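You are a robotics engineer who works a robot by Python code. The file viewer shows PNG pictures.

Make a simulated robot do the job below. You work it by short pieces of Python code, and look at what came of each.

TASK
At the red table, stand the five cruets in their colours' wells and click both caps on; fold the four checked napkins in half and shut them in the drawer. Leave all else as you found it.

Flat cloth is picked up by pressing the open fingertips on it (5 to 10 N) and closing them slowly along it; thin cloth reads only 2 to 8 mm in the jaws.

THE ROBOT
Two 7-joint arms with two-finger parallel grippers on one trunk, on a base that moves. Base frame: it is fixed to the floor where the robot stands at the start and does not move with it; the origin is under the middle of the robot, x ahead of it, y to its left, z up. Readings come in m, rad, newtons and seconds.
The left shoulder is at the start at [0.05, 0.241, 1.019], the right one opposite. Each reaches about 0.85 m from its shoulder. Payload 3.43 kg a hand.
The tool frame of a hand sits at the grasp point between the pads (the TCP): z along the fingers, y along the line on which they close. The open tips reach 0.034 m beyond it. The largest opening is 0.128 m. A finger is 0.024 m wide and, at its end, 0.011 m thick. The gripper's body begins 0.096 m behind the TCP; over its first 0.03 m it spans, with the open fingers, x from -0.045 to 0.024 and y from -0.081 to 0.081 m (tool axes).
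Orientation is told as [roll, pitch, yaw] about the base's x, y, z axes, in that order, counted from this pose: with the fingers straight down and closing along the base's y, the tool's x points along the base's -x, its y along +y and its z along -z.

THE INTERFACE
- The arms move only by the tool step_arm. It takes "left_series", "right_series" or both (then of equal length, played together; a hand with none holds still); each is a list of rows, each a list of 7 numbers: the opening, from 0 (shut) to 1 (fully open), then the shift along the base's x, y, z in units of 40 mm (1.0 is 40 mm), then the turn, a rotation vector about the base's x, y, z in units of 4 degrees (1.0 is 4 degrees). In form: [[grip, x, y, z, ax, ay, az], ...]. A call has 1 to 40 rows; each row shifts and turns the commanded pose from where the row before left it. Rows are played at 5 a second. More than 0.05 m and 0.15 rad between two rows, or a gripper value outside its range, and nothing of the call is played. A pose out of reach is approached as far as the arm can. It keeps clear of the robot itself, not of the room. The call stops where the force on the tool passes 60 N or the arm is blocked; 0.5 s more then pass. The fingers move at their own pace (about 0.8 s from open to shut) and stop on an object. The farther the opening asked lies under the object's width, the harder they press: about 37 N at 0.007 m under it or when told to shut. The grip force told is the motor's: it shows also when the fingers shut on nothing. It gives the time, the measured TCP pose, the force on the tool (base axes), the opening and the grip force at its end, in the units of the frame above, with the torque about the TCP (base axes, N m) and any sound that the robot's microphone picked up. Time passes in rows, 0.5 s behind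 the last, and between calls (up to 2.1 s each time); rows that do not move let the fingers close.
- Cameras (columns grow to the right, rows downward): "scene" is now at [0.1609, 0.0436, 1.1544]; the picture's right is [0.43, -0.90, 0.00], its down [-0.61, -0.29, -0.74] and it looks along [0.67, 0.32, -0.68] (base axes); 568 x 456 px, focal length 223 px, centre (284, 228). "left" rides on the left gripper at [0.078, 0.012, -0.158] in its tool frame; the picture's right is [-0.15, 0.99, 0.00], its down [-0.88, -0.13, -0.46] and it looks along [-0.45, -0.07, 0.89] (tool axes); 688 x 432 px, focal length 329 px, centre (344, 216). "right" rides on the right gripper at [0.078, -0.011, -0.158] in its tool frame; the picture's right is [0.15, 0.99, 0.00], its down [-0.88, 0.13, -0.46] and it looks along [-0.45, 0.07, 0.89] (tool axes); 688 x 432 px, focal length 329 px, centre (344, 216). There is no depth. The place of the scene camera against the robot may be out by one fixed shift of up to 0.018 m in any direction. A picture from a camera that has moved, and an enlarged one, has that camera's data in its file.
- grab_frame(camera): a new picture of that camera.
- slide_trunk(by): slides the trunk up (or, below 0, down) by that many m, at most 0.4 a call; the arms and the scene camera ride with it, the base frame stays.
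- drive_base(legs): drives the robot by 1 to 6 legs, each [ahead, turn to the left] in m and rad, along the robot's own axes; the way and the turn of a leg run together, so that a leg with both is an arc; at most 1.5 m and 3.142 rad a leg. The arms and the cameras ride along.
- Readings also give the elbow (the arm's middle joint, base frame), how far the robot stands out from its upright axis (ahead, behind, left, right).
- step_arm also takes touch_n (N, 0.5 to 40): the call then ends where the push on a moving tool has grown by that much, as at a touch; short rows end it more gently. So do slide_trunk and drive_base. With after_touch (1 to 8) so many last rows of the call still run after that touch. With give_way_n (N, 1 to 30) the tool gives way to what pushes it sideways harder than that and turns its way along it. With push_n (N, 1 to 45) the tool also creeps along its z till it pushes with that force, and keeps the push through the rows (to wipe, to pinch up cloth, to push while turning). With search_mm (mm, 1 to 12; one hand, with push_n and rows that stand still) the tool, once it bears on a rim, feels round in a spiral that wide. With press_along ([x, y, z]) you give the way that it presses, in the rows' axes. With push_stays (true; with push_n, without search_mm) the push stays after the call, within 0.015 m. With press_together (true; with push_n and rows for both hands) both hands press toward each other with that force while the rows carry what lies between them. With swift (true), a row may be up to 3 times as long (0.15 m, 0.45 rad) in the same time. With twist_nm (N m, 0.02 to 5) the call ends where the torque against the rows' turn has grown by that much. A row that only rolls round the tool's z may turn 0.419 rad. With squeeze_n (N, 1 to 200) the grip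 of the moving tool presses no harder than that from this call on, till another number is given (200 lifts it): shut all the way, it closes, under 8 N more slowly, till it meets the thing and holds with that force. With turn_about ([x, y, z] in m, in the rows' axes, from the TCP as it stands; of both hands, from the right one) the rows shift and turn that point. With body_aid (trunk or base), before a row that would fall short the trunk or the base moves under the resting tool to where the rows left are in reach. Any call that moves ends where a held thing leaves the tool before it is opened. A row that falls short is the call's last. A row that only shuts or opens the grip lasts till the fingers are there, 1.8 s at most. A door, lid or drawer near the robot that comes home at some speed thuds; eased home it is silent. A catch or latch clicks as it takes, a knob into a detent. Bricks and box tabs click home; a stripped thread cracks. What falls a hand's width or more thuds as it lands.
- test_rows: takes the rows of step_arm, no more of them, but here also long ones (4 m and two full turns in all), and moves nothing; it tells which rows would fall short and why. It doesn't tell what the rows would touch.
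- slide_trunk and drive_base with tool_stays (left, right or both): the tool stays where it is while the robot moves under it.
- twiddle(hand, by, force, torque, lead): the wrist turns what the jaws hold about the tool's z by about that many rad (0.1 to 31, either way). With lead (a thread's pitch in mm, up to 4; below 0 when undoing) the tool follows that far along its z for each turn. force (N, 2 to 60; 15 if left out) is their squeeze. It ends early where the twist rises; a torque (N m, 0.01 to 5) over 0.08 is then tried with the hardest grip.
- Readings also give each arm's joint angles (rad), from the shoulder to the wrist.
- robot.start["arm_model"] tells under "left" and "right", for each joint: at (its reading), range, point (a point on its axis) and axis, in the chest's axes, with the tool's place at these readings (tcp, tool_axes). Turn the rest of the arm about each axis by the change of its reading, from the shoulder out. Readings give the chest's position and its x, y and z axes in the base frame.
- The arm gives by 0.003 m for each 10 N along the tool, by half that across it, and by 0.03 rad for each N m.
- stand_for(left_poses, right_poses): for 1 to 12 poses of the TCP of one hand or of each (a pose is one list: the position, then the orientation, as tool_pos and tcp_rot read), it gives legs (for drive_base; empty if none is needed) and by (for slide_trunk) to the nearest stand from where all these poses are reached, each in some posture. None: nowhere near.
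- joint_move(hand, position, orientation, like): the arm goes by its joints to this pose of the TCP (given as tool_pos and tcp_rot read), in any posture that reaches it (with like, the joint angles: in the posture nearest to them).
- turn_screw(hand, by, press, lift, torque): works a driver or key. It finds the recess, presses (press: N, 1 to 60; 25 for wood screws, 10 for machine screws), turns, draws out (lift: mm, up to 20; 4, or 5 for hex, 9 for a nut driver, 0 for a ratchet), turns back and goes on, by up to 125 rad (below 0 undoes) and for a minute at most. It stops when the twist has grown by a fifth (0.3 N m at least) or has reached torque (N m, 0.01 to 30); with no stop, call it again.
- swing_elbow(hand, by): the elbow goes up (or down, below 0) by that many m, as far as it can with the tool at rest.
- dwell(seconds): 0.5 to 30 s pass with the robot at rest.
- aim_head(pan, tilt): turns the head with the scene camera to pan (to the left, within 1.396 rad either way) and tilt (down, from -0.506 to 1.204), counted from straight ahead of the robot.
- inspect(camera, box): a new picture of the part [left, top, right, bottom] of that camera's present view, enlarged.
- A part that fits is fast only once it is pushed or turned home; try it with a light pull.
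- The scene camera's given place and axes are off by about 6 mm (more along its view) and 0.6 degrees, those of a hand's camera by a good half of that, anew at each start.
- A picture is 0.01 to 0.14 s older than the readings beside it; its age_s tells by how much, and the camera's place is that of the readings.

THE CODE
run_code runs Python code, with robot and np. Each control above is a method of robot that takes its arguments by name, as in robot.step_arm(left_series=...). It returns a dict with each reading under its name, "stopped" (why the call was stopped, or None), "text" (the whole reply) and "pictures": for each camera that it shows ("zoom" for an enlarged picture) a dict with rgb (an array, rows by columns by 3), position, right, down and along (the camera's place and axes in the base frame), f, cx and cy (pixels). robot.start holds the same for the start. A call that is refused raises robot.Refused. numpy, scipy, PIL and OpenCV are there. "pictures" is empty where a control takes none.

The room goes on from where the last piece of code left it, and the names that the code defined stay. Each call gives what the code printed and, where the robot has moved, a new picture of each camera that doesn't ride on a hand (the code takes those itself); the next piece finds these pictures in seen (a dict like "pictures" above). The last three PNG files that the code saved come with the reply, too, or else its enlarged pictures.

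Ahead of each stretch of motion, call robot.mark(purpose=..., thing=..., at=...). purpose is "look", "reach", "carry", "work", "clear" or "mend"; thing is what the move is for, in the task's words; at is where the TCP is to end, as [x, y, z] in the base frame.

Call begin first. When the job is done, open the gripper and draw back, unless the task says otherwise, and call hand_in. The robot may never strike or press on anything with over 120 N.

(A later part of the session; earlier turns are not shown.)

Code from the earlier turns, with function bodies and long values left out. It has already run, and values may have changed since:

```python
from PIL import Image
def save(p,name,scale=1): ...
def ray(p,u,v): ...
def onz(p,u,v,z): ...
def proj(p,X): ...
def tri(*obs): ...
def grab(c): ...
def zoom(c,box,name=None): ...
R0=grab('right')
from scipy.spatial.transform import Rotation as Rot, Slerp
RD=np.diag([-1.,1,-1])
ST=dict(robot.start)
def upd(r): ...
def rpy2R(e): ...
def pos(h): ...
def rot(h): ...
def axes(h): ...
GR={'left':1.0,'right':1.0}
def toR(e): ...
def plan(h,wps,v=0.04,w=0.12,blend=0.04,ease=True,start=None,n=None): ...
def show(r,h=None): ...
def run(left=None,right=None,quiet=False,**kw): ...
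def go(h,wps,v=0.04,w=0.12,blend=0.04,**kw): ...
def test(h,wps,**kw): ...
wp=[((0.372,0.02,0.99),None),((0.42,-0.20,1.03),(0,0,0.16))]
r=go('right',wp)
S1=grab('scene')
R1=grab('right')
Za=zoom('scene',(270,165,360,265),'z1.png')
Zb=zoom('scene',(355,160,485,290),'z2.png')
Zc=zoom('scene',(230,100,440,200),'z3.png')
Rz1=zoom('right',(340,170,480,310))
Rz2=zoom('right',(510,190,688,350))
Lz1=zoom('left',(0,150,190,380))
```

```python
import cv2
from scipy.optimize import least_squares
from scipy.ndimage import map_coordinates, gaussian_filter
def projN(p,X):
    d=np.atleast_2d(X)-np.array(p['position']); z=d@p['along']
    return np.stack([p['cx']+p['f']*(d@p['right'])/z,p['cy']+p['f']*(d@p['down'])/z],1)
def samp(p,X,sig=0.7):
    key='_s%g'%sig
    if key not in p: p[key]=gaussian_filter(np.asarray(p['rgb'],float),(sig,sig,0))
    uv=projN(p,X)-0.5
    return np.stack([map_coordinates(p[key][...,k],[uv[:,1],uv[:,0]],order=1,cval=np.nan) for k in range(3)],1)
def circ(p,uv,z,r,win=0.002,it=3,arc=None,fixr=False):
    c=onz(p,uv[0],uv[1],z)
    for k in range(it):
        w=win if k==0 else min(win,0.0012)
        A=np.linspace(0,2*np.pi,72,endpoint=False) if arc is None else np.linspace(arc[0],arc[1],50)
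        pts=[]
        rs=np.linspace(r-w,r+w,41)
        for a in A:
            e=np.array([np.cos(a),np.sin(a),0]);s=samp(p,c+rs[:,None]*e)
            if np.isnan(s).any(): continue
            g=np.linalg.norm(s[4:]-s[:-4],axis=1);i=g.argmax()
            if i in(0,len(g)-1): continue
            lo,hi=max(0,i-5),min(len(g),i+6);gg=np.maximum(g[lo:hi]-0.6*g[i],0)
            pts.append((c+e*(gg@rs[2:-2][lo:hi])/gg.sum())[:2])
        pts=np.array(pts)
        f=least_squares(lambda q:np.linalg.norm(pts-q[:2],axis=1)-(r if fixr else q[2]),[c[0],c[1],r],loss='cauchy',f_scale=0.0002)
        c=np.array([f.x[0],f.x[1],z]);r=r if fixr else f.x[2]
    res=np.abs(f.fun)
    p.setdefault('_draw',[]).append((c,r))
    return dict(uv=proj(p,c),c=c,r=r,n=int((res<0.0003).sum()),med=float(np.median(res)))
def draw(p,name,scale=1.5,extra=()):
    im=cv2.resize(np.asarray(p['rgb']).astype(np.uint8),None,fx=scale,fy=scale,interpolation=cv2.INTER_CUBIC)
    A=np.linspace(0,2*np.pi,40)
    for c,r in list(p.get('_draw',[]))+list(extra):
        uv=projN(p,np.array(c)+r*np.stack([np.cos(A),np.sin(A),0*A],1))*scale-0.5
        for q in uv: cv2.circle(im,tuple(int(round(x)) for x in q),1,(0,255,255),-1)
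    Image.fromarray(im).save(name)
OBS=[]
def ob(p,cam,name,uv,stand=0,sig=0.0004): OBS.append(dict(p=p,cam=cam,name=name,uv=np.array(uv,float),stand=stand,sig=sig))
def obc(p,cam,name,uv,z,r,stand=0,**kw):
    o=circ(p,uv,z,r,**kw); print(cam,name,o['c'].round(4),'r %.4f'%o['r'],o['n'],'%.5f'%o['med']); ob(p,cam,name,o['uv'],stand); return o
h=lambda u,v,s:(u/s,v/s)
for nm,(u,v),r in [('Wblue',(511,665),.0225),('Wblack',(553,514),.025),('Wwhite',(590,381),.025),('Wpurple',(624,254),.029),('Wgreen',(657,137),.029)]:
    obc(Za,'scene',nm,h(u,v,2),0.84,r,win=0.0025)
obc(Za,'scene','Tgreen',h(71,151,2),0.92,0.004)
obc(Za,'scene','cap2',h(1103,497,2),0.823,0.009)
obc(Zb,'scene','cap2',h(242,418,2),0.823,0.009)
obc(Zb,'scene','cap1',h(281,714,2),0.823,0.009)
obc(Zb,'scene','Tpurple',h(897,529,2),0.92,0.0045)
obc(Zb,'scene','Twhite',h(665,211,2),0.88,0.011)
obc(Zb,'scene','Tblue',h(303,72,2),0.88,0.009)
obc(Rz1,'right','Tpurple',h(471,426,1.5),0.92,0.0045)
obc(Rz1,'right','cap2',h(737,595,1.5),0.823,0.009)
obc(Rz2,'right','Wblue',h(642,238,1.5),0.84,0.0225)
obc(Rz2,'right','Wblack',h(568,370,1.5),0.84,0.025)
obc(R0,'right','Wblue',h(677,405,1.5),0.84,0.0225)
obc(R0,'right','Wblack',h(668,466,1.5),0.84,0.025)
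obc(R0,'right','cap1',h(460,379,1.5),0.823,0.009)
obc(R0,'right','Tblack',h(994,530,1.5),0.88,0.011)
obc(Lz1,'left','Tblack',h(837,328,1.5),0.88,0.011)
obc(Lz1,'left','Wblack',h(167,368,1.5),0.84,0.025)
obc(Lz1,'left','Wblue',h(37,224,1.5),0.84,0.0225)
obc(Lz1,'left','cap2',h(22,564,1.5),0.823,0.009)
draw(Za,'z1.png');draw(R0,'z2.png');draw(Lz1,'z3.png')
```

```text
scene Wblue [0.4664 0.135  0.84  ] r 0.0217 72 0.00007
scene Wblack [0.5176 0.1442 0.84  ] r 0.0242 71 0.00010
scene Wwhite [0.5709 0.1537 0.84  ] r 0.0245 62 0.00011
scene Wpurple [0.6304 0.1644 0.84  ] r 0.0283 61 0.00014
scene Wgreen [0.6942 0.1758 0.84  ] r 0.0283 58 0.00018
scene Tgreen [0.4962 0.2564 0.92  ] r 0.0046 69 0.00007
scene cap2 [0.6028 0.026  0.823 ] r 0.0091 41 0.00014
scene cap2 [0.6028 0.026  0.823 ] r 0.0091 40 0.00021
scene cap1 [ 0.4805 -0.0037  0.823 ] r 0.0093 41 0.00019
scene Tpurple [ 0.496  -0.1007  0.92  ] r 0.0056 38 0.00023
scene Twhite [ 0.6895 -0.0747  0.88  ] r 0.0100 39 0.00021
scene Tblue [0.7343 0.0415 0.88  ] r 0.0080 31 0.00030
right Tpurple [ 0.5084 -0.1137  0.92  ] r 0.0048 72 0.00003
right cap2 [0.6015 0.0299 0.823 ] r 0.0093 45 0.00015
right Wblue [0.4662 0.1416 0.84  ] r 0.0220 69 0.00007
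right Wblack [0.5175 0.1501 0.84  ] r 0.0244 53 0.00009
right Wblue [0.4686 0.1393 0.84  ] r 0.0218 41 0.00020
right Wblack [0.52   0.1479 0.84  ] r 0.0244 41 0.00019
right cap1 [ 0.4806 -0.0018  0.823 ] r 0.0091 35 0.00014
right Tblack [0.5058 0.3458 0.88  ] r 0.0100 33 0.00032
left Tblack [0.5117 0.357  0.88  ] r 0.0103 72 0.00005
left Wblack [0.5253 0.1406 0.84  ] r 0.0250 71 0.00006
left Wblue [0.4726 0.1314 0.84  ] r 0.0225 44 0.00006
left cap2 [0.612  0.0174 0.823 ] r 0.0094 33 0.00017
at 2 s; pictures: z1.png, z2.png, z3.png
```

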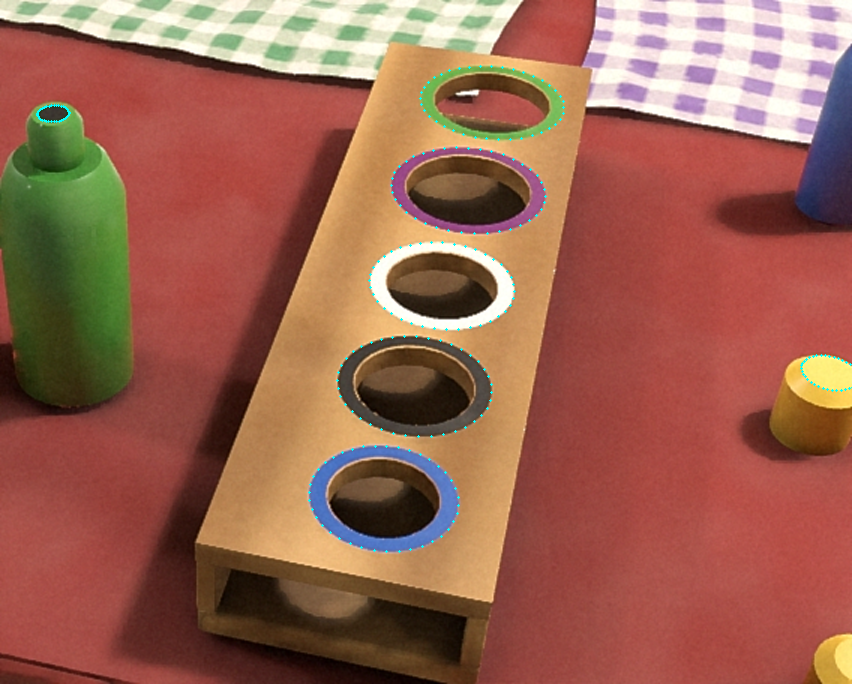

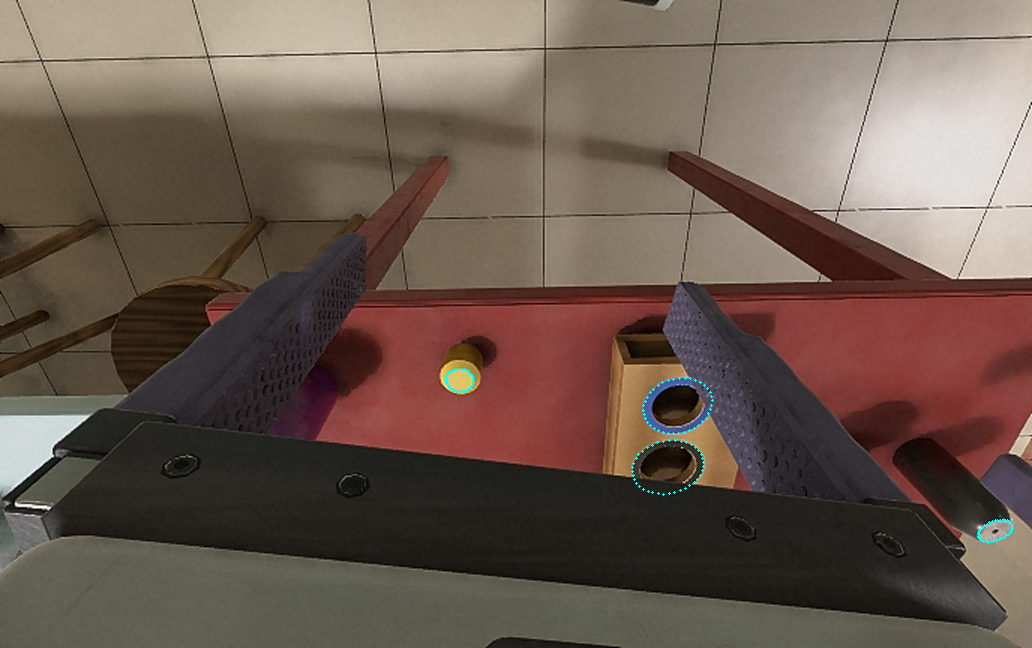

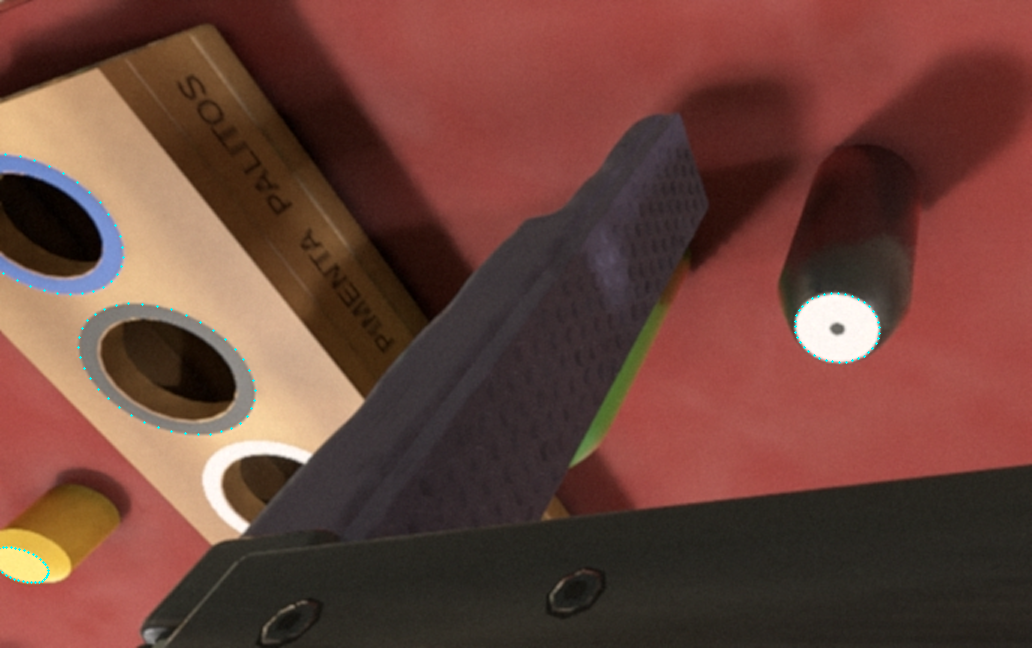

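```python
def zgrp(n):
    if n.startswith('W'): return 'W'
    if n in('cap1','cap2'): return 'cap'
    if n in('Tgreen','Tpurple'): return 'Tt'
    if n in('Twhite','Tblack'): return 'Ts'
    if n.startswith('F'): return 'F'
    return n
Z0={'W':0.84,'cap':0.823,'Tt':0.905,'Ts':0.875,'Tblue':0.875,'F':0.0}
CAL={c:np.zeros(6) for c in('scene','left','right')}
PT={};ZFIX={'F':0.0}
def camM(p): return np.stack([p['right'],p['down'],p['along']],1).astype(float)
def corr(p,cam,d=None,dp=None):
    d=CAL[cam] if d is None else d
    M=camM(p);U,_,Vt=np.linalg.svd(M);M=U@Vt
    o=np.array(p['position'])+M@d[:3];M=M@Rot.from_rotvec(d[3:]).as_matrix()
    if dp is not None: o=o+dp[:3];M=Rot.from_rotvec(dp[3:]).as_matrix()@M
    q={k:v for k,v in p.items() if k!='_draw'};q.update(position=o,right=M[:,0],down=M[:,1],along=M[:,2]);return q
def BA(verbose=True,obs=None):
    obs=OBS if obs is None else obs
    names=sorted({o['name'] for o in obs});grps=sorted({zgrp(n) for n in names});cams=['scene','left','right']
    key=lambda o:(o['cam'],o['stand'])+tuple(np.round(o['p']['position'],3))+tuple(np.round(o['p']['along'],2))
    poses=sorted({key(o) for o in obs});stands=sorted({o['stand'] for o in obs});cur=stands[-1]
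    x0=[];ix={}
    def add(k,v): ix[k]=slice(len(x0),len(x0)+len(v));x0.extend(v)
    for c in cams: add(('c',c),list(CAL[c]))
    for g in grps: add(('z',g),[Z0.get(g,0.85)])
    for n in names:
        o=[o for o in obs if o['name']==n][0];add(('p',n),list(onz(o['p'],*o['uv'],Z0.get(zgrp(n),0.85))[:2]))
    for k in poses: add(('q',k),[0]*6)
    for s in stands[:-1]: add(('s',s),[0]*3)
    def res(x,full=False):
        out=[];cache={};E=[]
        for o in obs:
            k=key(o)
            if k not in cache: cache[k]=corr({a:o['p'][a] for a in('position','right','down','along')},o['cam'],x[ix['c',o['cam']]],x[ix['q',k]])
            q=cache[k];X=np.r_[x[ix['p',o['name']]],x[ix['z',zgrp(o['name'])]]]
            if o['stand']!=cur:
                s=x[ix['s',o['stand']]];X=X+np.array([s[0]-s[2]*(X[1]),s[1]+s[2]*(X[0]-0.55),0])
            d=X-q['position'];z=d@q['along'];p=o['p']
            e=np.array([d@q['right']-z*(o['uv'][0]-p['cx'])/p['f'],d@q['down']-z*(o['uv'][1]-p['cy'])/p['f']])
            out+=list(e/o['sig']);E.append(e)
        for c in cams: out+=list(x[ix['c',c]]/(np.array([.008]*3+[.007]*3) if c=='scene' else np.array([.0025]*3+[.0045]*3)))
        for k in poses: out+=list(x[ix['q',k]]/(np.array([.0005]*3+[.0012]*3)))
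        for s in stands[:-1]: out+=list(x[ix['s',s]]/np.array([.005,.005,.008]))
        for g in grps: out.append((x[ix['z',g]][0]-ZFIX.get(g,Z0.get(g,0.85)))/(0.0007 if g in ZFIX else 0.05))
        return E if full else np.array(out)
    f=least_squares(res,x0,loss='soft_l1',f_scale=2.5,x_scale=0.001);x=f.x
    C=np.sqrt(np.diag(np.linalg.pinv(f.jac.T@f.jac)))
    for c in cams: CAL[c]=x[ix['c',c]].copy()
    for g in grps: Z0[g]=x[ix['z',g]][0]
    for n in names: PT[n]=np.r_[x[ix['p',n]],x[ix['z',zgrp(n)]]]
    if verbose:
        for c in cams: print(c,(CAL[c]*1000).round(1),'+-',(C[ix['c',c]]*1000).round(1))
        for s in stands[:-1]: print('stand',s,(x[ix['s',s]]*1000).round(1))
        for n in names:
            if not n.startswith('F'): print(n,PT[n].round(4),'+-',(np.r_[C[ix['p',n]],C[ix['z',zgrp(n)]]]*1000).round(1))
        E=res(x,True);print('rms',np.sqrt(np.mean(np.square(E))).round(5),[(o['cam'],o['name'],(e*1000).round(1).tolist()) for o,e in zip(obs,E) if np.linalg.norm(e)>2*o['sig']])
BA()
Zc_=corr(Zb,'scene')
```

```text
scene [-2.8 -5.6 -2.4 -1.   2.4  4.1] +- [3.2 2.8 3.1 4.6 5.4 3.6]
left [-1.6 -1.2  0.2  2.2 -0.3  3.3] +- [2.2 2.  2.1 3.9 3.9 3.3]
right [ 0.2  0.8  0.3 -5.4 -1.7 -1.7] +- [2.2 2.  2.1 3.8 3.7 2.8]
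Tblack [0.5124 0.3544 0.8754] +- [2.5 2.  2.8]
Tblue [0.755  0.0423 0.875 ] +- [104.3   2.5  50. ]
Tgreen [0.5205 0.273  0.9093] +- [2.8 2.7 2.4]
Tpurple [ 0.5183 -0.1085  0.9093] +- [2.1 2.5 2.4]
Twhite [ 0.7072 -0.0777  0.8754] +- [5.  2.9 2.8]
Wblack [0.5188 0.1464 0.8447] +- [2.2 2.1 2.5]
Wblue [0.4677 0.1375 0.8447] +- [2.1 2.1 2.5]
Wgreen [0.6954 0.1771 0.8447] +- [3.3 2.3 2.5]
Wpurple [0.6317 0.166  0.8447] +- [2.9 2.2 2.5]
Wwhite [0.5722 0.1556 0.8447] +- [2.6 2.2 2.5]
cap1 [ 0.4799 -0.0014  0.8286] +- [2.2 2.4 2.7]
cap2 [0.602  0.0276 0.8286] +- [2.5 2.3 2.7]
rms 6e-05 []
at 2 s; pictures: none, as the robot has not moved
```

```python
Qa=corr(Za,'scene');Qb=corr(Zb,'scene');Qc=corr(Zc,'scene')
for n,r in [('Wblue',.016),('Wblack',.0185),('Wwhite',.0185),('Wpurple',.0225),('Wgreen',.0225)]:
    o=circ(Qa,proj(Qa,PT[n]),Z0['W'],r,win=0.0015);print(n,'hole r',round(o['r'],4),o['c'].round(4),o['n'])
def axdist(p,uv,c):
    o,d=ray(p,*uv);n=np.array([-d[1],d[0]]);n/=np.linalg.norm(n);s=(np.array(c[:2])-o[:2])@d[:2]/(d[:2]@d[:2])
    return round(float((o[:2]-np.array(c[:2]))@n),4),round(float(o[2]+s*d[2]),4)
def frontz(p,uv,c,r):
    o,d=ray(p,*uv);a=d[:2]@d[:2];oc=o[:2]-np.array(c[:2]);b=oc@d[:2];disc=b*b-a*(oc@oc-r*r);s=(-b-np.sqrt(disc))/a;return round(o[2]+s*d[2],4)
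print('green',axdist(Qa,h(17,440,2),PT['Tgreen']),axdist(Qa,h(175,440,2),PT['Tgreen']),axdist(Qa,h(168,260,2),PT['Tgreen']),'neck',axdist(Qa,h(37,180,2),PT['Tgreen']),axdist(Qa,h(112,180,2),PT['Tgreen']))
print('green base z',frontz(Qa,h(100,542,2),PT['Tgreen'],0.0205),'shoulder z',frontz(Qa,h(78,229,2),PT['Tgreen'],0.009))
print('purple',axdist(Qb,h(612,750,2),PT['Tpurple']),axdist(Qb,h(790,830,2),PT['Tpurple']))
print('white',axdist(Qb,h(533,345,2),PT['Twhite']),axdist(Qb,h(640,373,2),PT['Twhite']),frontz(Qb,h(565,405,2),PT['Twhite'],0.0165))
print('blue',axdist(Qb,h(216,220,2),PT['Tblue']),axdist(Qb,h(293,235,2),PT['Tblue']),frontz(Qb,h(243,263,2),PT['Tblue'],0.014))
print('cap1',axdist(Qb,h(215,742,2),PT['cap1']),axdist(Qb,h(315,778,2),PT['cap1']),frontz(Qb,h(247,807,2),PT['cap1'],0.0135))
print('cap2',axdist(Qb,h(187,455,2),PT['cap2']),axdist(Qb,h(274,472,2),PT['cap2']),frontz(Qb,h(222,498,2),PT['cap2'],0.0135))
YW=np.arctan2(*(PT['Wgreen']-PT['Wblue'])[[1,0]]);print('rack yaw',YW)
def P6(n,z,yaw=YW): return [float(PT[n][0]),float(PT[n][1]),z,0,0,float(yaw)]
Lp=[P6('Tblack',.86),P6('Tgreen',.88),P6('Wblack',.87),P6('Wgreen',.88),P6('Wgreen',.96),P6('cap1',.84)]
Rp=[P6('Tblue',.86),P6('Tblue',.95),P6('Twhite',.86),P6('Tpurple',.88),P6('Wblue',.87),P6('Wwhite',.87),P6('Wpurple',.88),P6('Wpurple',.96),P6('cap2',.84)]
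r=robot.stand_for(left_poses=Lp,right_poses=Rp);print(r['text'])
r=robot.stand_for(right_poses=Rp+[P6('Wgreen',.93)]);print(r['text'])
```

```text
Wblue hole r 0.0162 [0.4672 0.1373 0.8447] 71
Wblack hole r 0.0187 [0.5183 0.1464 0.8447] 48
Wwhite hole r 0.0188 [0.5719 0.1556 0.8447] 69
Wpurple hole r 0.0226 [0.631  0.1658 0.8447] 63
Wgreen hole r 0.0227 [0.6947 0.177  0.8447] 60
green (0.0204, 0.825) (-0.0211, 0.8211) (-0.0215, 0.8778) neck (0.0087, 0.9023) (-0.0091, 0.901)
green base z 0.8043 shoulder z 0.8936
purple (0.021, 0.8077) (-0.0216, 0.8156)
white (0.0172, 0.8117) (-0.017, 0.8156) 0.8033
blue (0.0148, 0.806) (-0.015, 0.8074) 0.798
cap1 (0.0134, 0.8075) (-0.0133, 0.8108) 0.8029
cap2 (0.0137, 0.8069) (-0.0138, 0.8108) 0.8043
rack yaw 0.17209296324559412
legs: [[0.0, 0.321], [0.2372, 0.0], [0.0, -0.321]]
by: 0.2
legs: [[0.0, 0.785], [0.2121, 0.0], [0.0, -0.262]]
by: 0.0
at 2 s; pictures: scene
```

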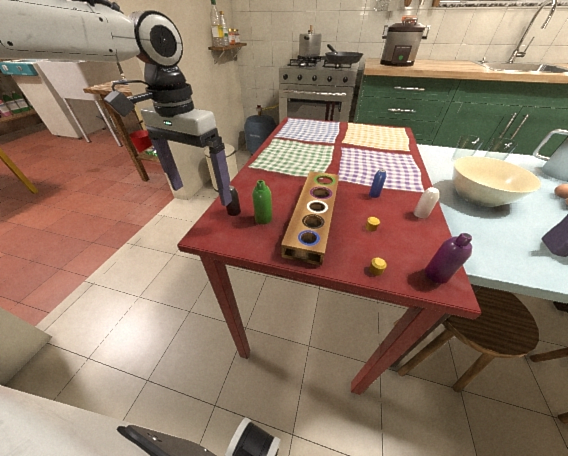

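```python
ZT=0.8037
Zw=zoom('scene',(100,380,320,456));save(Zw,'z1.png',1.5)
Zw2=zoom('right',(470,0,600,70));save(Zw2,'z2.png',1.5)
Zw3=zoom('scene',(0,0,260,260));save(Zw3,'z3.png',2)
```

```text
at 2 s; pictures: z1.png, z2.png, z3.png
```

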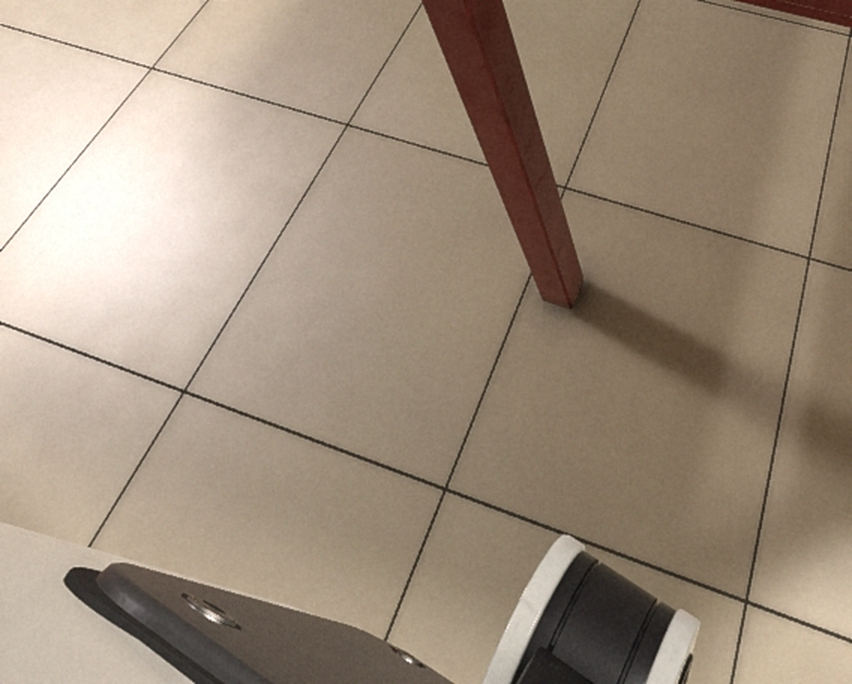

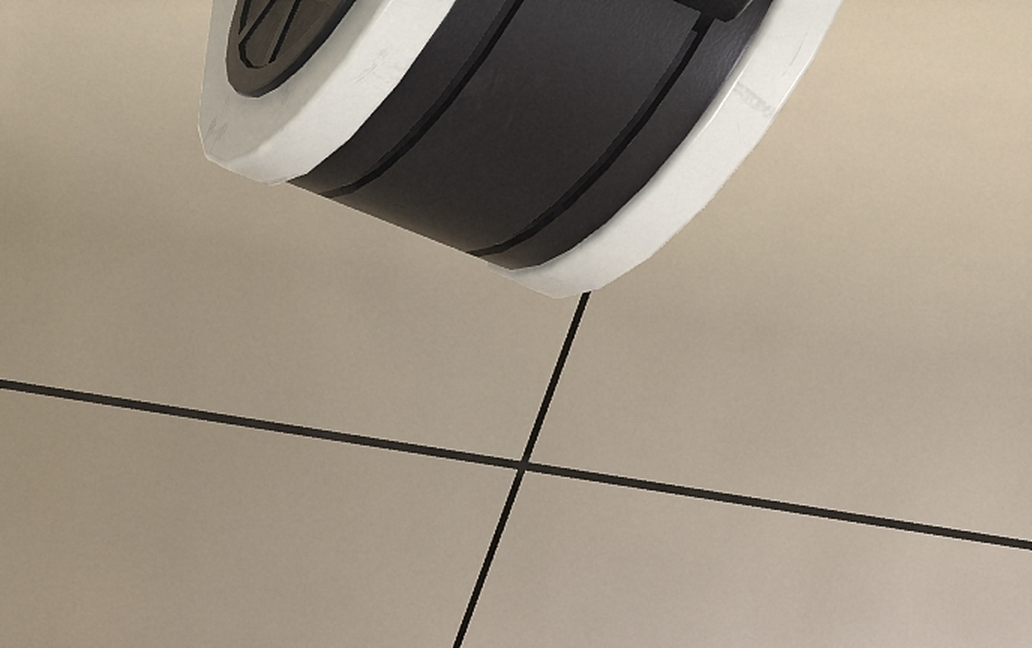

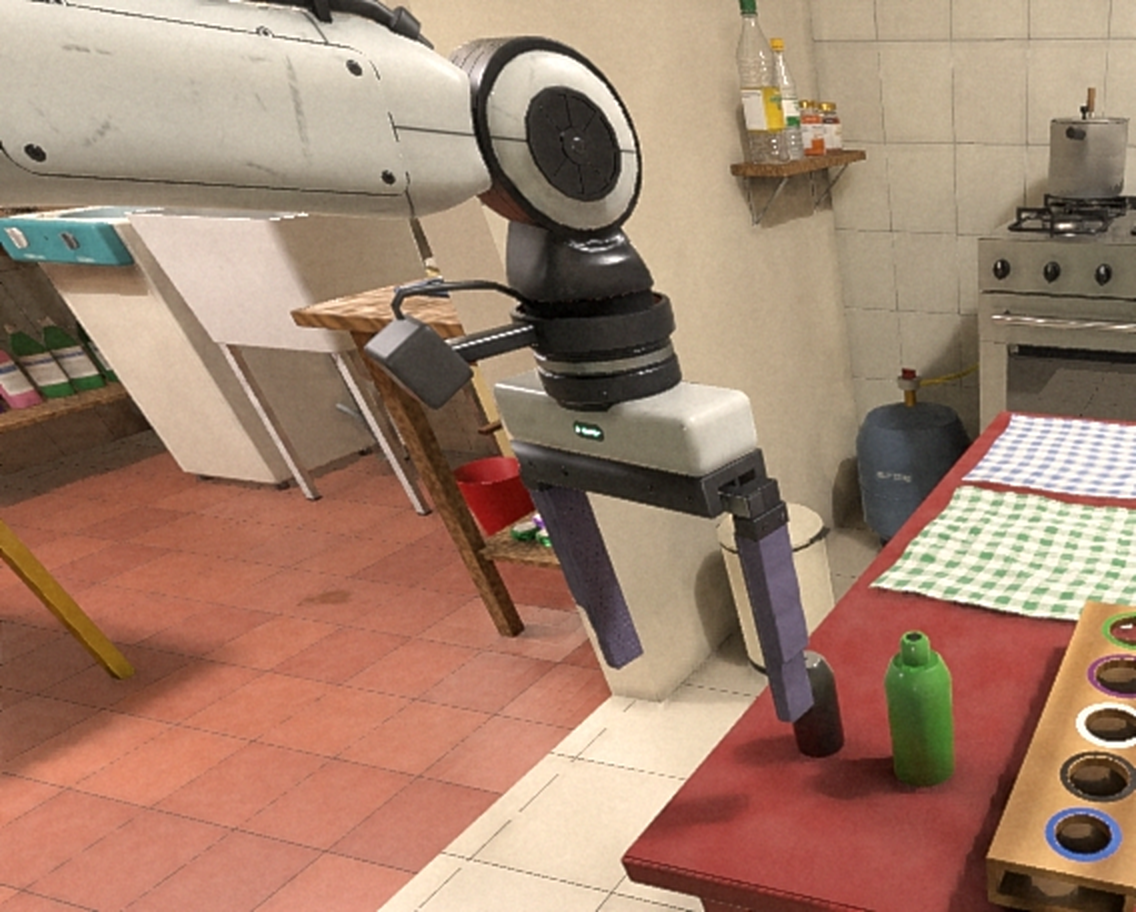

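```python
Qw=corr(Zw,'scene');Qw2=corr(Zw2,'right');Qw3=corr(Zw3,'scene');QS=corr(S1,'scene')
print(tri((Qw,*h(570,537,1.5)),(Qw2,*h(570,295,1.5))),tri((Qw,*h(690,612,1.5)),(Qw2,*h(215,160,1.5))))
print(onz(Qw2,*h(522,466,1.5),0),onz(Qw,*h(747,601,1.5),0),onz(Qw,*h(446,489,1.5),0),onz(Qw,*h(185,390,1.5),0))
print('leg',onz(Qw,*h(570,308,1.5),0),onz(Qw,*h(541,300,1.5),0),onz(QS,*h(702,782,2),0),onz(QS,*h(720,788,2),0))
for n,uv in dict(wall1=(611,695),wall2=(660,702),wall3=(730,635),bin=(765,675),yellow=(122,678),tleg=(510,635),gas=(880,540)).items(): print(n,onz(Qw3,*h(*uv,2),0).round(3))
print('left wall end',onz(QS,*h(104,675,2),0),onz(QS,*h(0,770,2),0),onz(QS,*h(50,725,2),0))
print('stool',onz(QS,*h(800,750,2),0),onz(QS,*h(912,778,2),0))
```

```text
(array([0.2044, 0.1764, 0.3859]), [0.0019, 0.0019]) (array([0.2038, 0.0837, 0.3542]), [0.0069, 0.0069])
[0.19380926 0.38316721 0.        ] [0.26155632 0.0584244  0.        ] [0.20507397 0.38290844 0.        ] [ 1.49949776e-01  7.08549130e-01 -2.22044605e-16]
leg [0.40938275 0.35706526 0.        ] [0.40177156 0.39375632 0.        ] [ 0.49376308 -0.1113504   0.        ] [ 0.49961547 -0.14826335  0.        ]
wall1 [1.243 1.655 0.   ]
wall2 [1.273 1.519 0.   ]
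wall3 [1.609 1.572 0.   ]
bin [1.486 1.354 0.   ]
yellow [0.749 2.887 0.   ]
tleg [1.342 2.14  0.   ]
gas [2.328 1.516 0.   ]
left wall end [0.07352185 1.2945139  0.        ] [-0.13838763  1.27593279  0.        ] [-0.04467168  1.28253607  0.        ]
stool [ 0.64628033 -0.2960022   0.        ] [ 0.69380498 -0.51783502  0.        ]
at 2 s; pictures: none, as the robot has not moved
```

```python
robot.mark(purpose='reach',thing='cruets at the red table',at=[0.597,-0.112,1.16])
r=upd(robot.slide_trunk(by=0.13));show(r)
r=upd(robot.drive_base(legs=[[0.15,0.172]]));print(r['text'])
r=upd(robot.aim_head(pan=0.1,tilt=0.95))
S2=grab('scene');L2=grab('left');R2=grab('right')
save(S2,'scene.png',2);save(L2,'left.png',1.5);save(R2,'right.png',1.5)
```

```text
left pos [0.4618, 0.3964, 1.035] rot [0.0, 0.0, 0.0] F [0.4, 0.4, 0.8] M [-0.06, 0.09, -0.08] open 0.1279 gf 0.0
right pos [0.4202, -0.2003, 1.1594] rot [0.004, 0.0, 0.162] F [0.8, -0.5, -0.7] M [0.27, 0.13, -0.21] open 0.1279 gf 0.0
time: 6.2
left_tool_pos: [0.5353, 0.484, 1.0358]
left_tcp_rot: [0.0, 0.0, 0.174]
left_contact_force: [-0.9, -0.7, 1.4]
left_moment: [0.08, -0.21, -0.03]
left_opening: 0.1279
left_grasp_force: 0.0
left_joint angles: [-0.609, 2.21, 0.585, 1.587, 2.084, -1.449, 0.353]
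left_elbow: [0.237, 0.519, 1.299]
right_tool_pos: [0.5986, -0.1106, 1.16]
right_tcp_rot: [0.002, 0.0, 0.339]
right_contact_force: [0.5, -0.5, -0.1]
right_moment: [0.15, 0.16, -0.22]
right_opening: 0.1279
right_grasp_force: 0.0
right_joint angles: [2.257, 0.705, -1.705, 1.634, -1.023, 1.845, -2.334]
right_elbow: [0.465, -0.365, 1.305]
trunk travel left (down, up): [-0.32, 0.081]
robot x, y, heading: [0.1515, 0.013, 0.177]
stands out: [0.51, 0.28, 0.55, 0.49]
chest position: [0.1502, 0.0131, 1.1491]
chest axes: [[0.9846, 0.1746, -0.0004], [-0.1746, 0.9846, -0.0001], [0.0004, 0.0002, 1.0]]
head pan, tilt: [0.447, 0.742]
at 7 s; pictures: scene, scene.png, left.png, right.png
```

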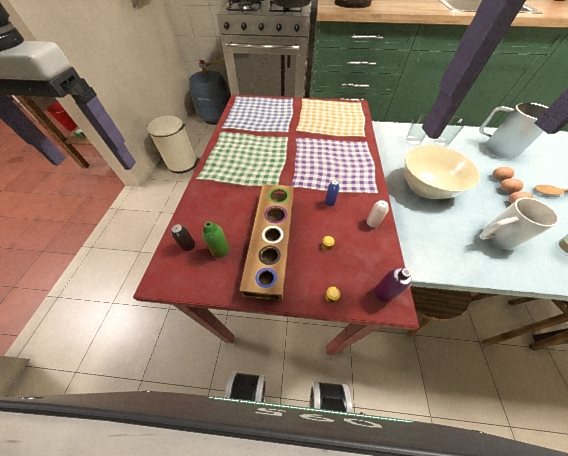

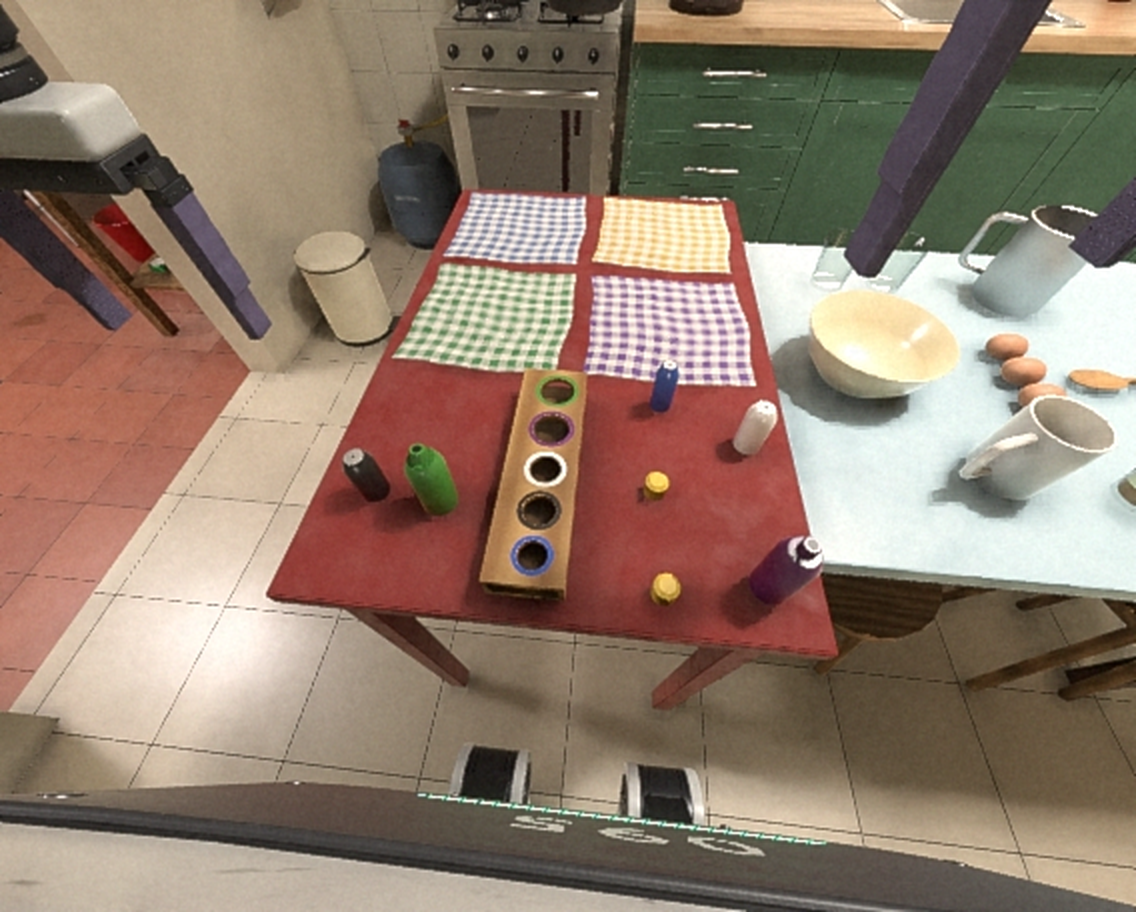

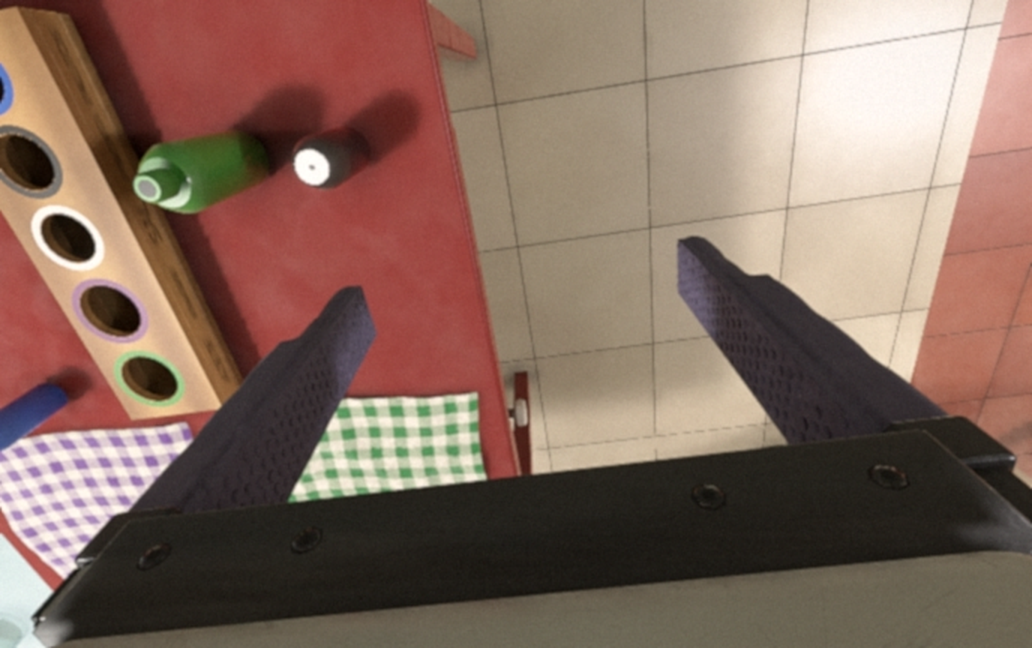

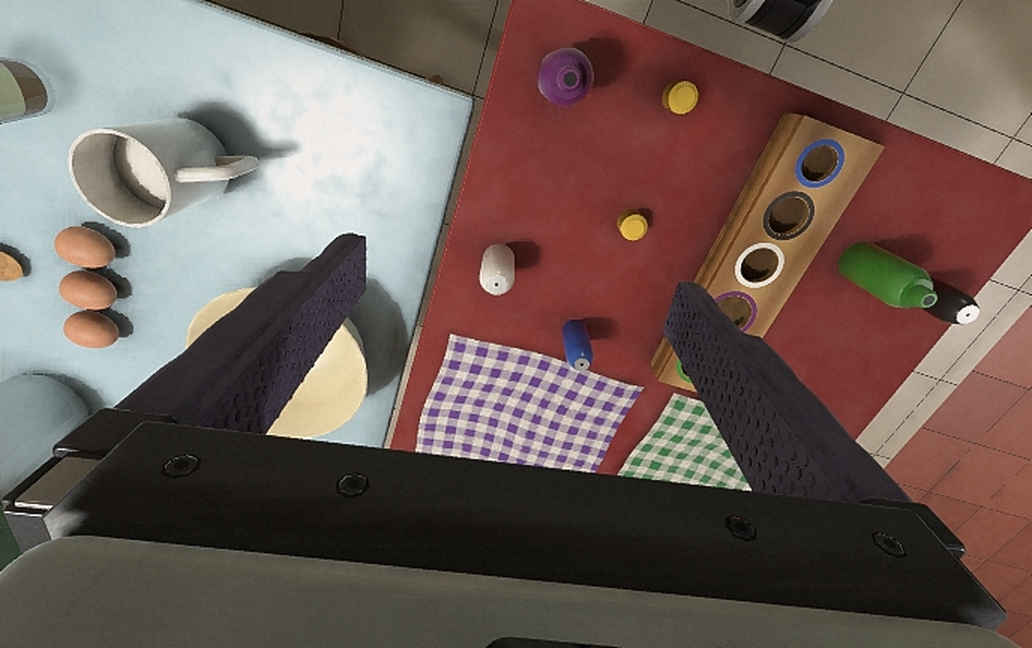

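```python
RAD={'Wblue':.0217,'Wblack':.0242,'Wwhite':.0243,'Wpurple':.0282,'Wgreen':.0282,'Tgreen':.0049,'Tpurple':.0049,'Twhite':.0102,'Tblack':.0102,'Tblue':.0087,'cap1':.0092,'cap2':.0092}
SIZE={'scene':(568,456),'left':(688,432),'right':(688,432)}
def zoomat(cam,X,half=0.04,base=None):
    p=base or grab(cam);q=corr(p,cam);uv=proj(q,X);z=(np.array(X)-q['position'])@q['along']
    W,H=SIZE[cam];hh=max(half*p['f']/z,H/12);hw=hh*W/H
    if z<0 or not(0<=uv[0]<W and 0<=uv[1]<H): return None
    l=np.clip(uv[0]-hw,0,max(0,W-2*hw));t=np.clip(uv[1]-hh,0,max(0,H-2*hh))
    return zoom(cam,(int(l),int(t),int(min(W,l+2*hw)),int(min(H,t+2*hh))))
def coarse(q,c,r,rng=0.005):
    A=np.linspace(0,2*np.pi,48,endpoint=False);E=np.stack([np.cos(A),np.sin(A),0*A],1);best=(-1,None)
    g=np.arange(-rng,rng+1e-9,0.0004);D=np.array([[a,b,0] for a in g for b in g])
    C=np.array(c)+D
    a=samp(q,(C[:,None]+E[None]*(r+0.0006)).reshape(-1,3),1.2);b=samp(q,(C[:,None]+E[None]*(r-0.0006)).reshape(-1,3),1.2)
    s=np.nan_to_num(np.sqrt(np.linalg.norm(a-b,axis=1))).reshape(len(C),-1).mean(1)
    return C[s.argmax()]
def sheet(ps,name,cols=4,w=344):
    ims=[]
    for p in ps:
        draw(p,'/tmp/_t.png',1);im=Image.open('/tmp/_t.png');ims.append(im.resize((w,int(w*im.height/im.width)),Image.LANCZOS))
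    H=max(i.height for i in ims);S=Image.new('RGB',(w*min(cols,len(ims)),H*((len(ims)+cols-1)//cols)))
    for k,i in enumerate(ims): S.paste(i,((k%cols)*w,(k//cols)*H))
    S.save(name)
STAND=1
def auto(cam,names,rng=0.005,add=True,minn=28):
    base=grab(cam);out=[]
    for n in names:
        p=zoomat(cam,PT[n],half=max(0.022,RAD[n]*1.5),base=base)
        if p is None: print(n,'not in view');continue
        q=corr(p,cam);c=coarse(q,PT[n],RAD[n],rng);o=circ(q,proj(q,c),PT[n][2],RAD[n],win=0.0012)
        good=o['n']>=minn and abs(o['r']-RAD[n])<0.0006+0.02*RAD[n]
        print(cam,n,'d(mm)',((o['c']-PT[n])[:2]*1000).round(1),'r %.4f'%o['r'],o['n'],'' if good else 'BAD')
        if good and add: ob(p,cam,n,o['uv'],STAND)
        out.append(q)
    return out
a=auto('scene',list(RAD),rng=0.007);sheet(a,'z1.png')
a=auto('left',['Tblack','Tgreen','Wblack','Wwhite','Wpurple','Wgreen'],rng=0.007);sheet(a,'z2.png',3)
a=auto('right',['Tblack','Tgreen','Wblue','Wblack','Wwhite','Tblue','Twhite','Tpurple','cap1','cap2'],rng=0.007);sheet(a,'z3.png')
```

```text
scene Wblue d(mm) [ 1.3 -1.9] r 0.0216 72 
scene Wblack d(mm) [ 1.  -1.8] r 0.0241 72 
scene Wwhite d(mm) [ 0.5 -1.9] r 0.0243 72 
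scene Wpurple d(mm) [-0.1 -2. ] r 0.0282 72 
scene Wgreen d(mm) [-1.  -2.1] r 0.0282 71 
scene Tgreen d(mm) [-0.2 -2.9] r 0.0049 72 
scene Tpurple d(mm) [ 0.1 -0.6] r 0.0050 72 
scene Twhite d(mm) [-1.5 -0.7] r 0.0101 58 
scene Tblack d(mm) [ 0.3 -2.5] r 0.0102 69 
scene Tblue d(mm) [-6.6 -1.5] r 0.0078 63 BAD
scene cap1 d(mm) [ 1.5 -1.4] r 0.0089 72 
scene cap2 d(mm) [ 1.7 -1.7] r 0.0098 32 
left Tblack d(mm) [-0.6  0.2] r 0.0103 72 
left Tgreen d(mm) [-0.4 -0.7] r 0.0051 72 
left Wblack d(mm) [0.4 0.5] r 0.0243 50 
left Wwhite d(mm) [0.2 0.4] r 0.0244 72 
left Wpurple d(mm) [-0.2  0.3] r 0.0283 72 
left Wgreen d(mm) [-1.   0.1] r 0.0283 72 
right Tblack d(mm) [0.5 2.3] r 0.0103 60 
right Tgreen d(mm) [0.5 1.5] r 0.0050 72 
right Wblue d(mm) [1.  1.3] r 0.0218 72 
right Wblack d(mm) [1. 1.] r 0.0243 72 
right Wwhite d(mm) [0.6 0.7] r 0.0243 72 
right Tblue d(mm) [ 5.3 -6.9] r 0.0085 27 BAD
right Twhite d(mm) [-2.1  1. ] r 0.0106 40 
right Tpurple d(mm) [-0.4  0.6] r 0.0050 72 
right cap1 d(mm) [-1.7  2.8] r 0.0091 25 BAD
right cap2 d(mm) [0.2 0.3] r 0.0089 68
at 7 s; pictures: z2.png, _t.png, z3.png
```

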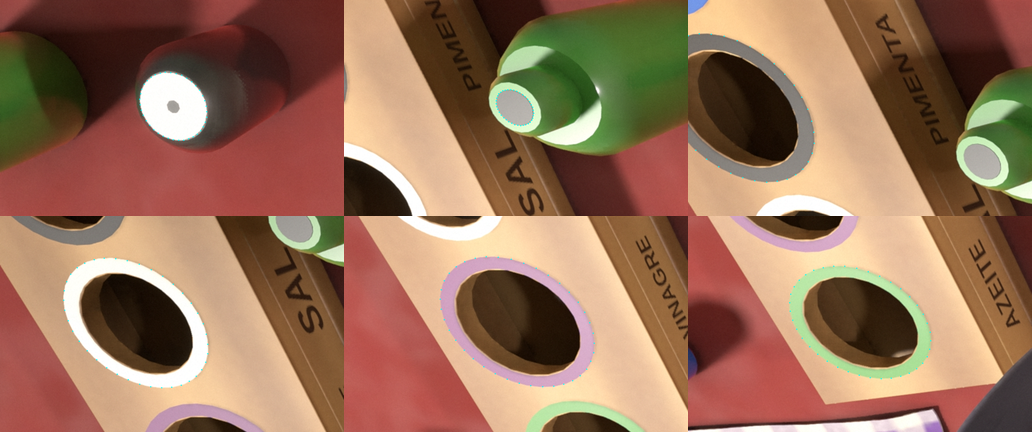

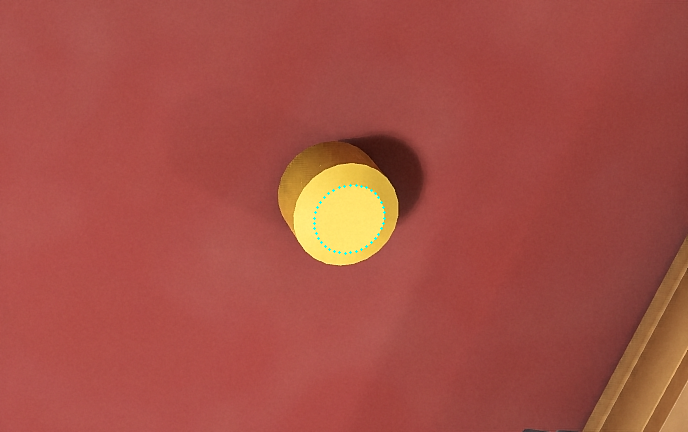

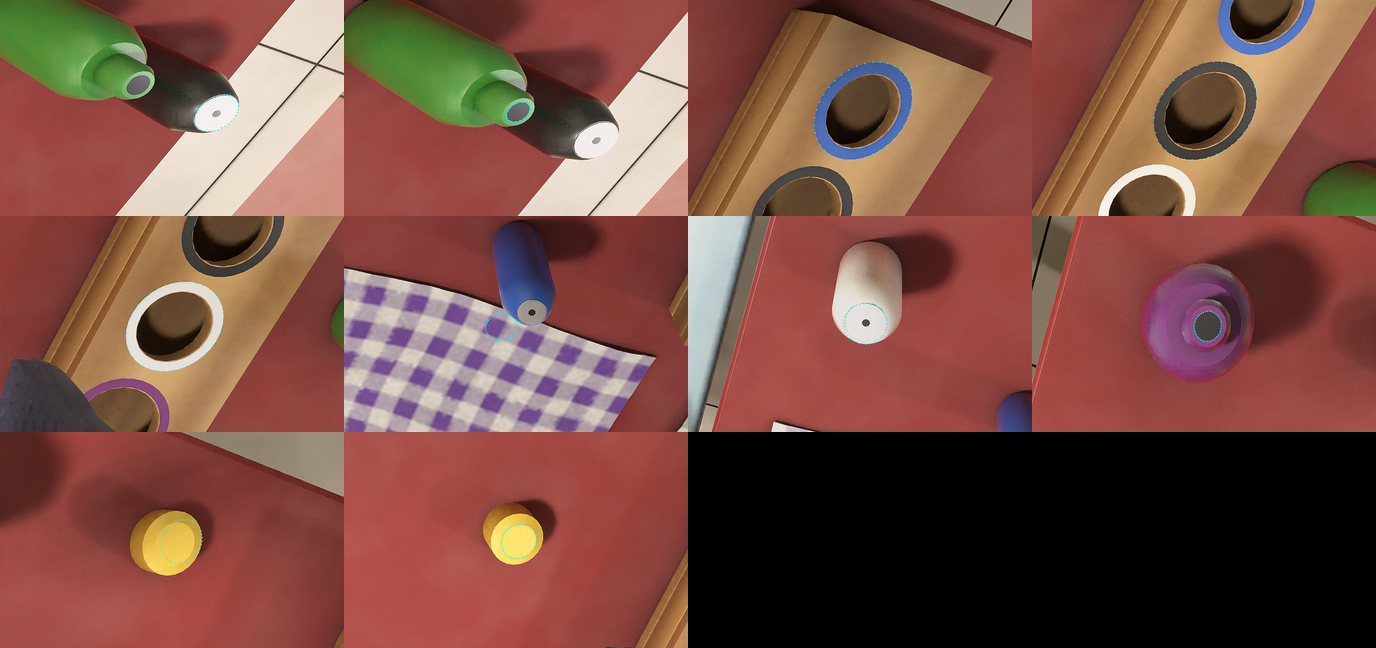

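```python
def drawim(p,scale=1.5,extra=()):
    im=cv2.resize(np.asarray(p['rgb']).astype(np.uint8),None,fx=scale,fy=scale,interpolation=cv2.INTER_CUBIC)
    A=np.linspace(0,2*np.pi,40)
    for c,r in list(p.get('_draw',[]))+list(extra):
        uv=projN(p,np.array(c)+r*np.stack([np.cos(A),np.sin(A),0*A],1))*scale-0.5
        for q in uv: cv2.circle(im,tuple(int(round(x)) for x in q),1,(0,255,255),-1)
    return Image.fromarray(im)
def sheet(ps,name,cols=4,w=344):
    ims=[drawim(p,1) if isinstance(p,dict) else p for p in ps];ims=[im.resize((w,int(w*im.height/im.width)),Image.LANCZOS) for im in ims]
    H=max(i.height for i in ims);S=Image.new('RGB',(w*min(cols,len(ims)),H*((len(ims)+cols-1)//cols)))
    for k,i in enumerate(ims): S.paste(i,((k%cols)*w,(k//cols)*H))
    S.save(name)
OBS[:]=[o for o in OBS if not(o['stand']==1 and ((o['name']=='Twhite') or (o['name']=='cap2' and o['cam']=='scene')))]
for o in OBS:
    if o['name'].startswith('cap') and o['stand']==0: o['sig']=0.0008
    if o['name'] in('Tblue','Twhite') : o['sig']=0.001
for n in('Twhite','Tblack','Tblue'): RAD[n]=0.0018
PT['Tblue']=np.array([0.745,0.0415,0.88]);Z0['Tblue']=0.88
a=auto('scene',['Twhite','Tblue'],rng=0.005)+auto('right',['Twhite','Tblue','Tblack'],rng=0.006)+auto('right',['cap1'],rng=0.0012);sheet(a,'z1.png',3)
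BA()
```

```text
scene Twhite d(mm) [-1.6 -0.7] r 0.0018 68 
scene Tblue d(mm) [-2.  -0.5] r 0.0018 72 
right Twhite d(mm) [-2.8  0.9] r 0.0019 72 
right Tblue d(mm) [-2.8  1.1] r 0.0019 72 
right Tblack d(mm) [0.7 2.4] r 0.0019 72 
right cap1 d(mm) [0.6 0.5] r 0.0089 68 
scene [-2.7 -7.5 -5.9 -7.4  0.8  6. ] +- [2.2 2.2 2.  2.6 3.  2.2]
left [-1.9 -2.1  1.1  2.5 -2.8  3.9] +- [1.9 1.8 1.8 2.6 2.8 2.7]
right [-1.  -0.8 -1.  -5.5 -1.2 -2.9] +- [1.8 1.8 1.8 3.  2.4 2.4]
stand 0 [-0.4  0.3  1. ]
Tblack [0.5111 0.3539 0.8758] +- [1.7 1.8 2.1]
Tblue [0.7411 0.0408 0.88  ] +- [1.9 1.9 2.3]
Tgreen [0.5191 0.2719 0.9095] +- [1.7 1.8 2. ]
Tpurple [ 0.5168 -0.1103  0.9095] +- [1.8 1.9 2. ]
Twhite [ 0.7033 -0.0787  0.8758] +- [1.9 1.9 2.1]
Wblack [0.5182 0.1456 0.844 ] +- [1.7 1.7 2.1]
Wblue [0.467  0.1368 0.844 ] +- [1.7 1.7 2.1]
Wgreen [0.6934 0.1757 0.844 ] +- [1.9 1.8 2.1]
Wpurple [0.6304 0.1648 0.844 ] +- [1.8 1.8 2.1]
Wwhite [0.5713 0.1547 0.844 ] +- [1.7 1.7 2.1]
cap1 [ 0.4791 -0.003   0.8278] +- [1.8 1.8 2.2]
cap2 [0.6011 0.0261 0.8278] +- [1.8 1.8 2.2]
rms 9e-05 []
at 7 s; pictures: z1.png
```

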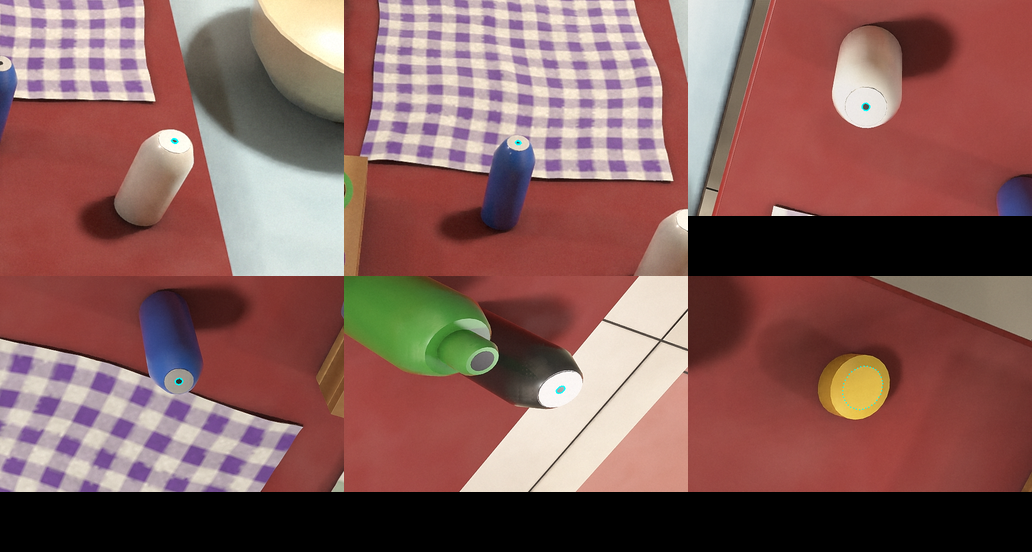

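```python
def toolpt(hh,t): return pos(hh)+axes(hh)@np.array(t,float)
FT={}
ims=[]
for cam in('left','right'):
    for s in(-1,1):
        p=zoomat(cam,toolpt(cam,(0,s*0.064,0.03)),half=0.022);FT[cam,s]=p;q=corr(p,cam)
        im=np.asarray(p['rgb']).astype(float);im=(255*(im/255)**0.6).astype(np.uint8).copy()
        for a in(-0.012,0.012):
            uv=proj(q,toolpt(cam,(a,s*0.064,0.034)));cv2.circle(im,tuple(int(x) for x in uv),2,(0,255,0),-1);print(cam,s,a,uv.round(1))
        ims.append(Image.fromarray(im))
sheet(ims,'z1.png',2,688)
Zh=zoom('left',(310,230,390,330));save(Zh,'z2.png',1.5)
```

```text
left -1 -0.012 [389.  302.5]
left -1 0.012 [326.3 102.1]
left 1 -0.012 [335.9 311.7]
left 1 0.012 [334.8  95.7]
right -1 -0.012 [359.  311.1]
right -1 0.012 [361.   94.1]
right 1 -0.012 [305.  301.5]
right 1 0.012 [368.7 101.6]
at 7 s; pictures: z1.png, z2.png
```

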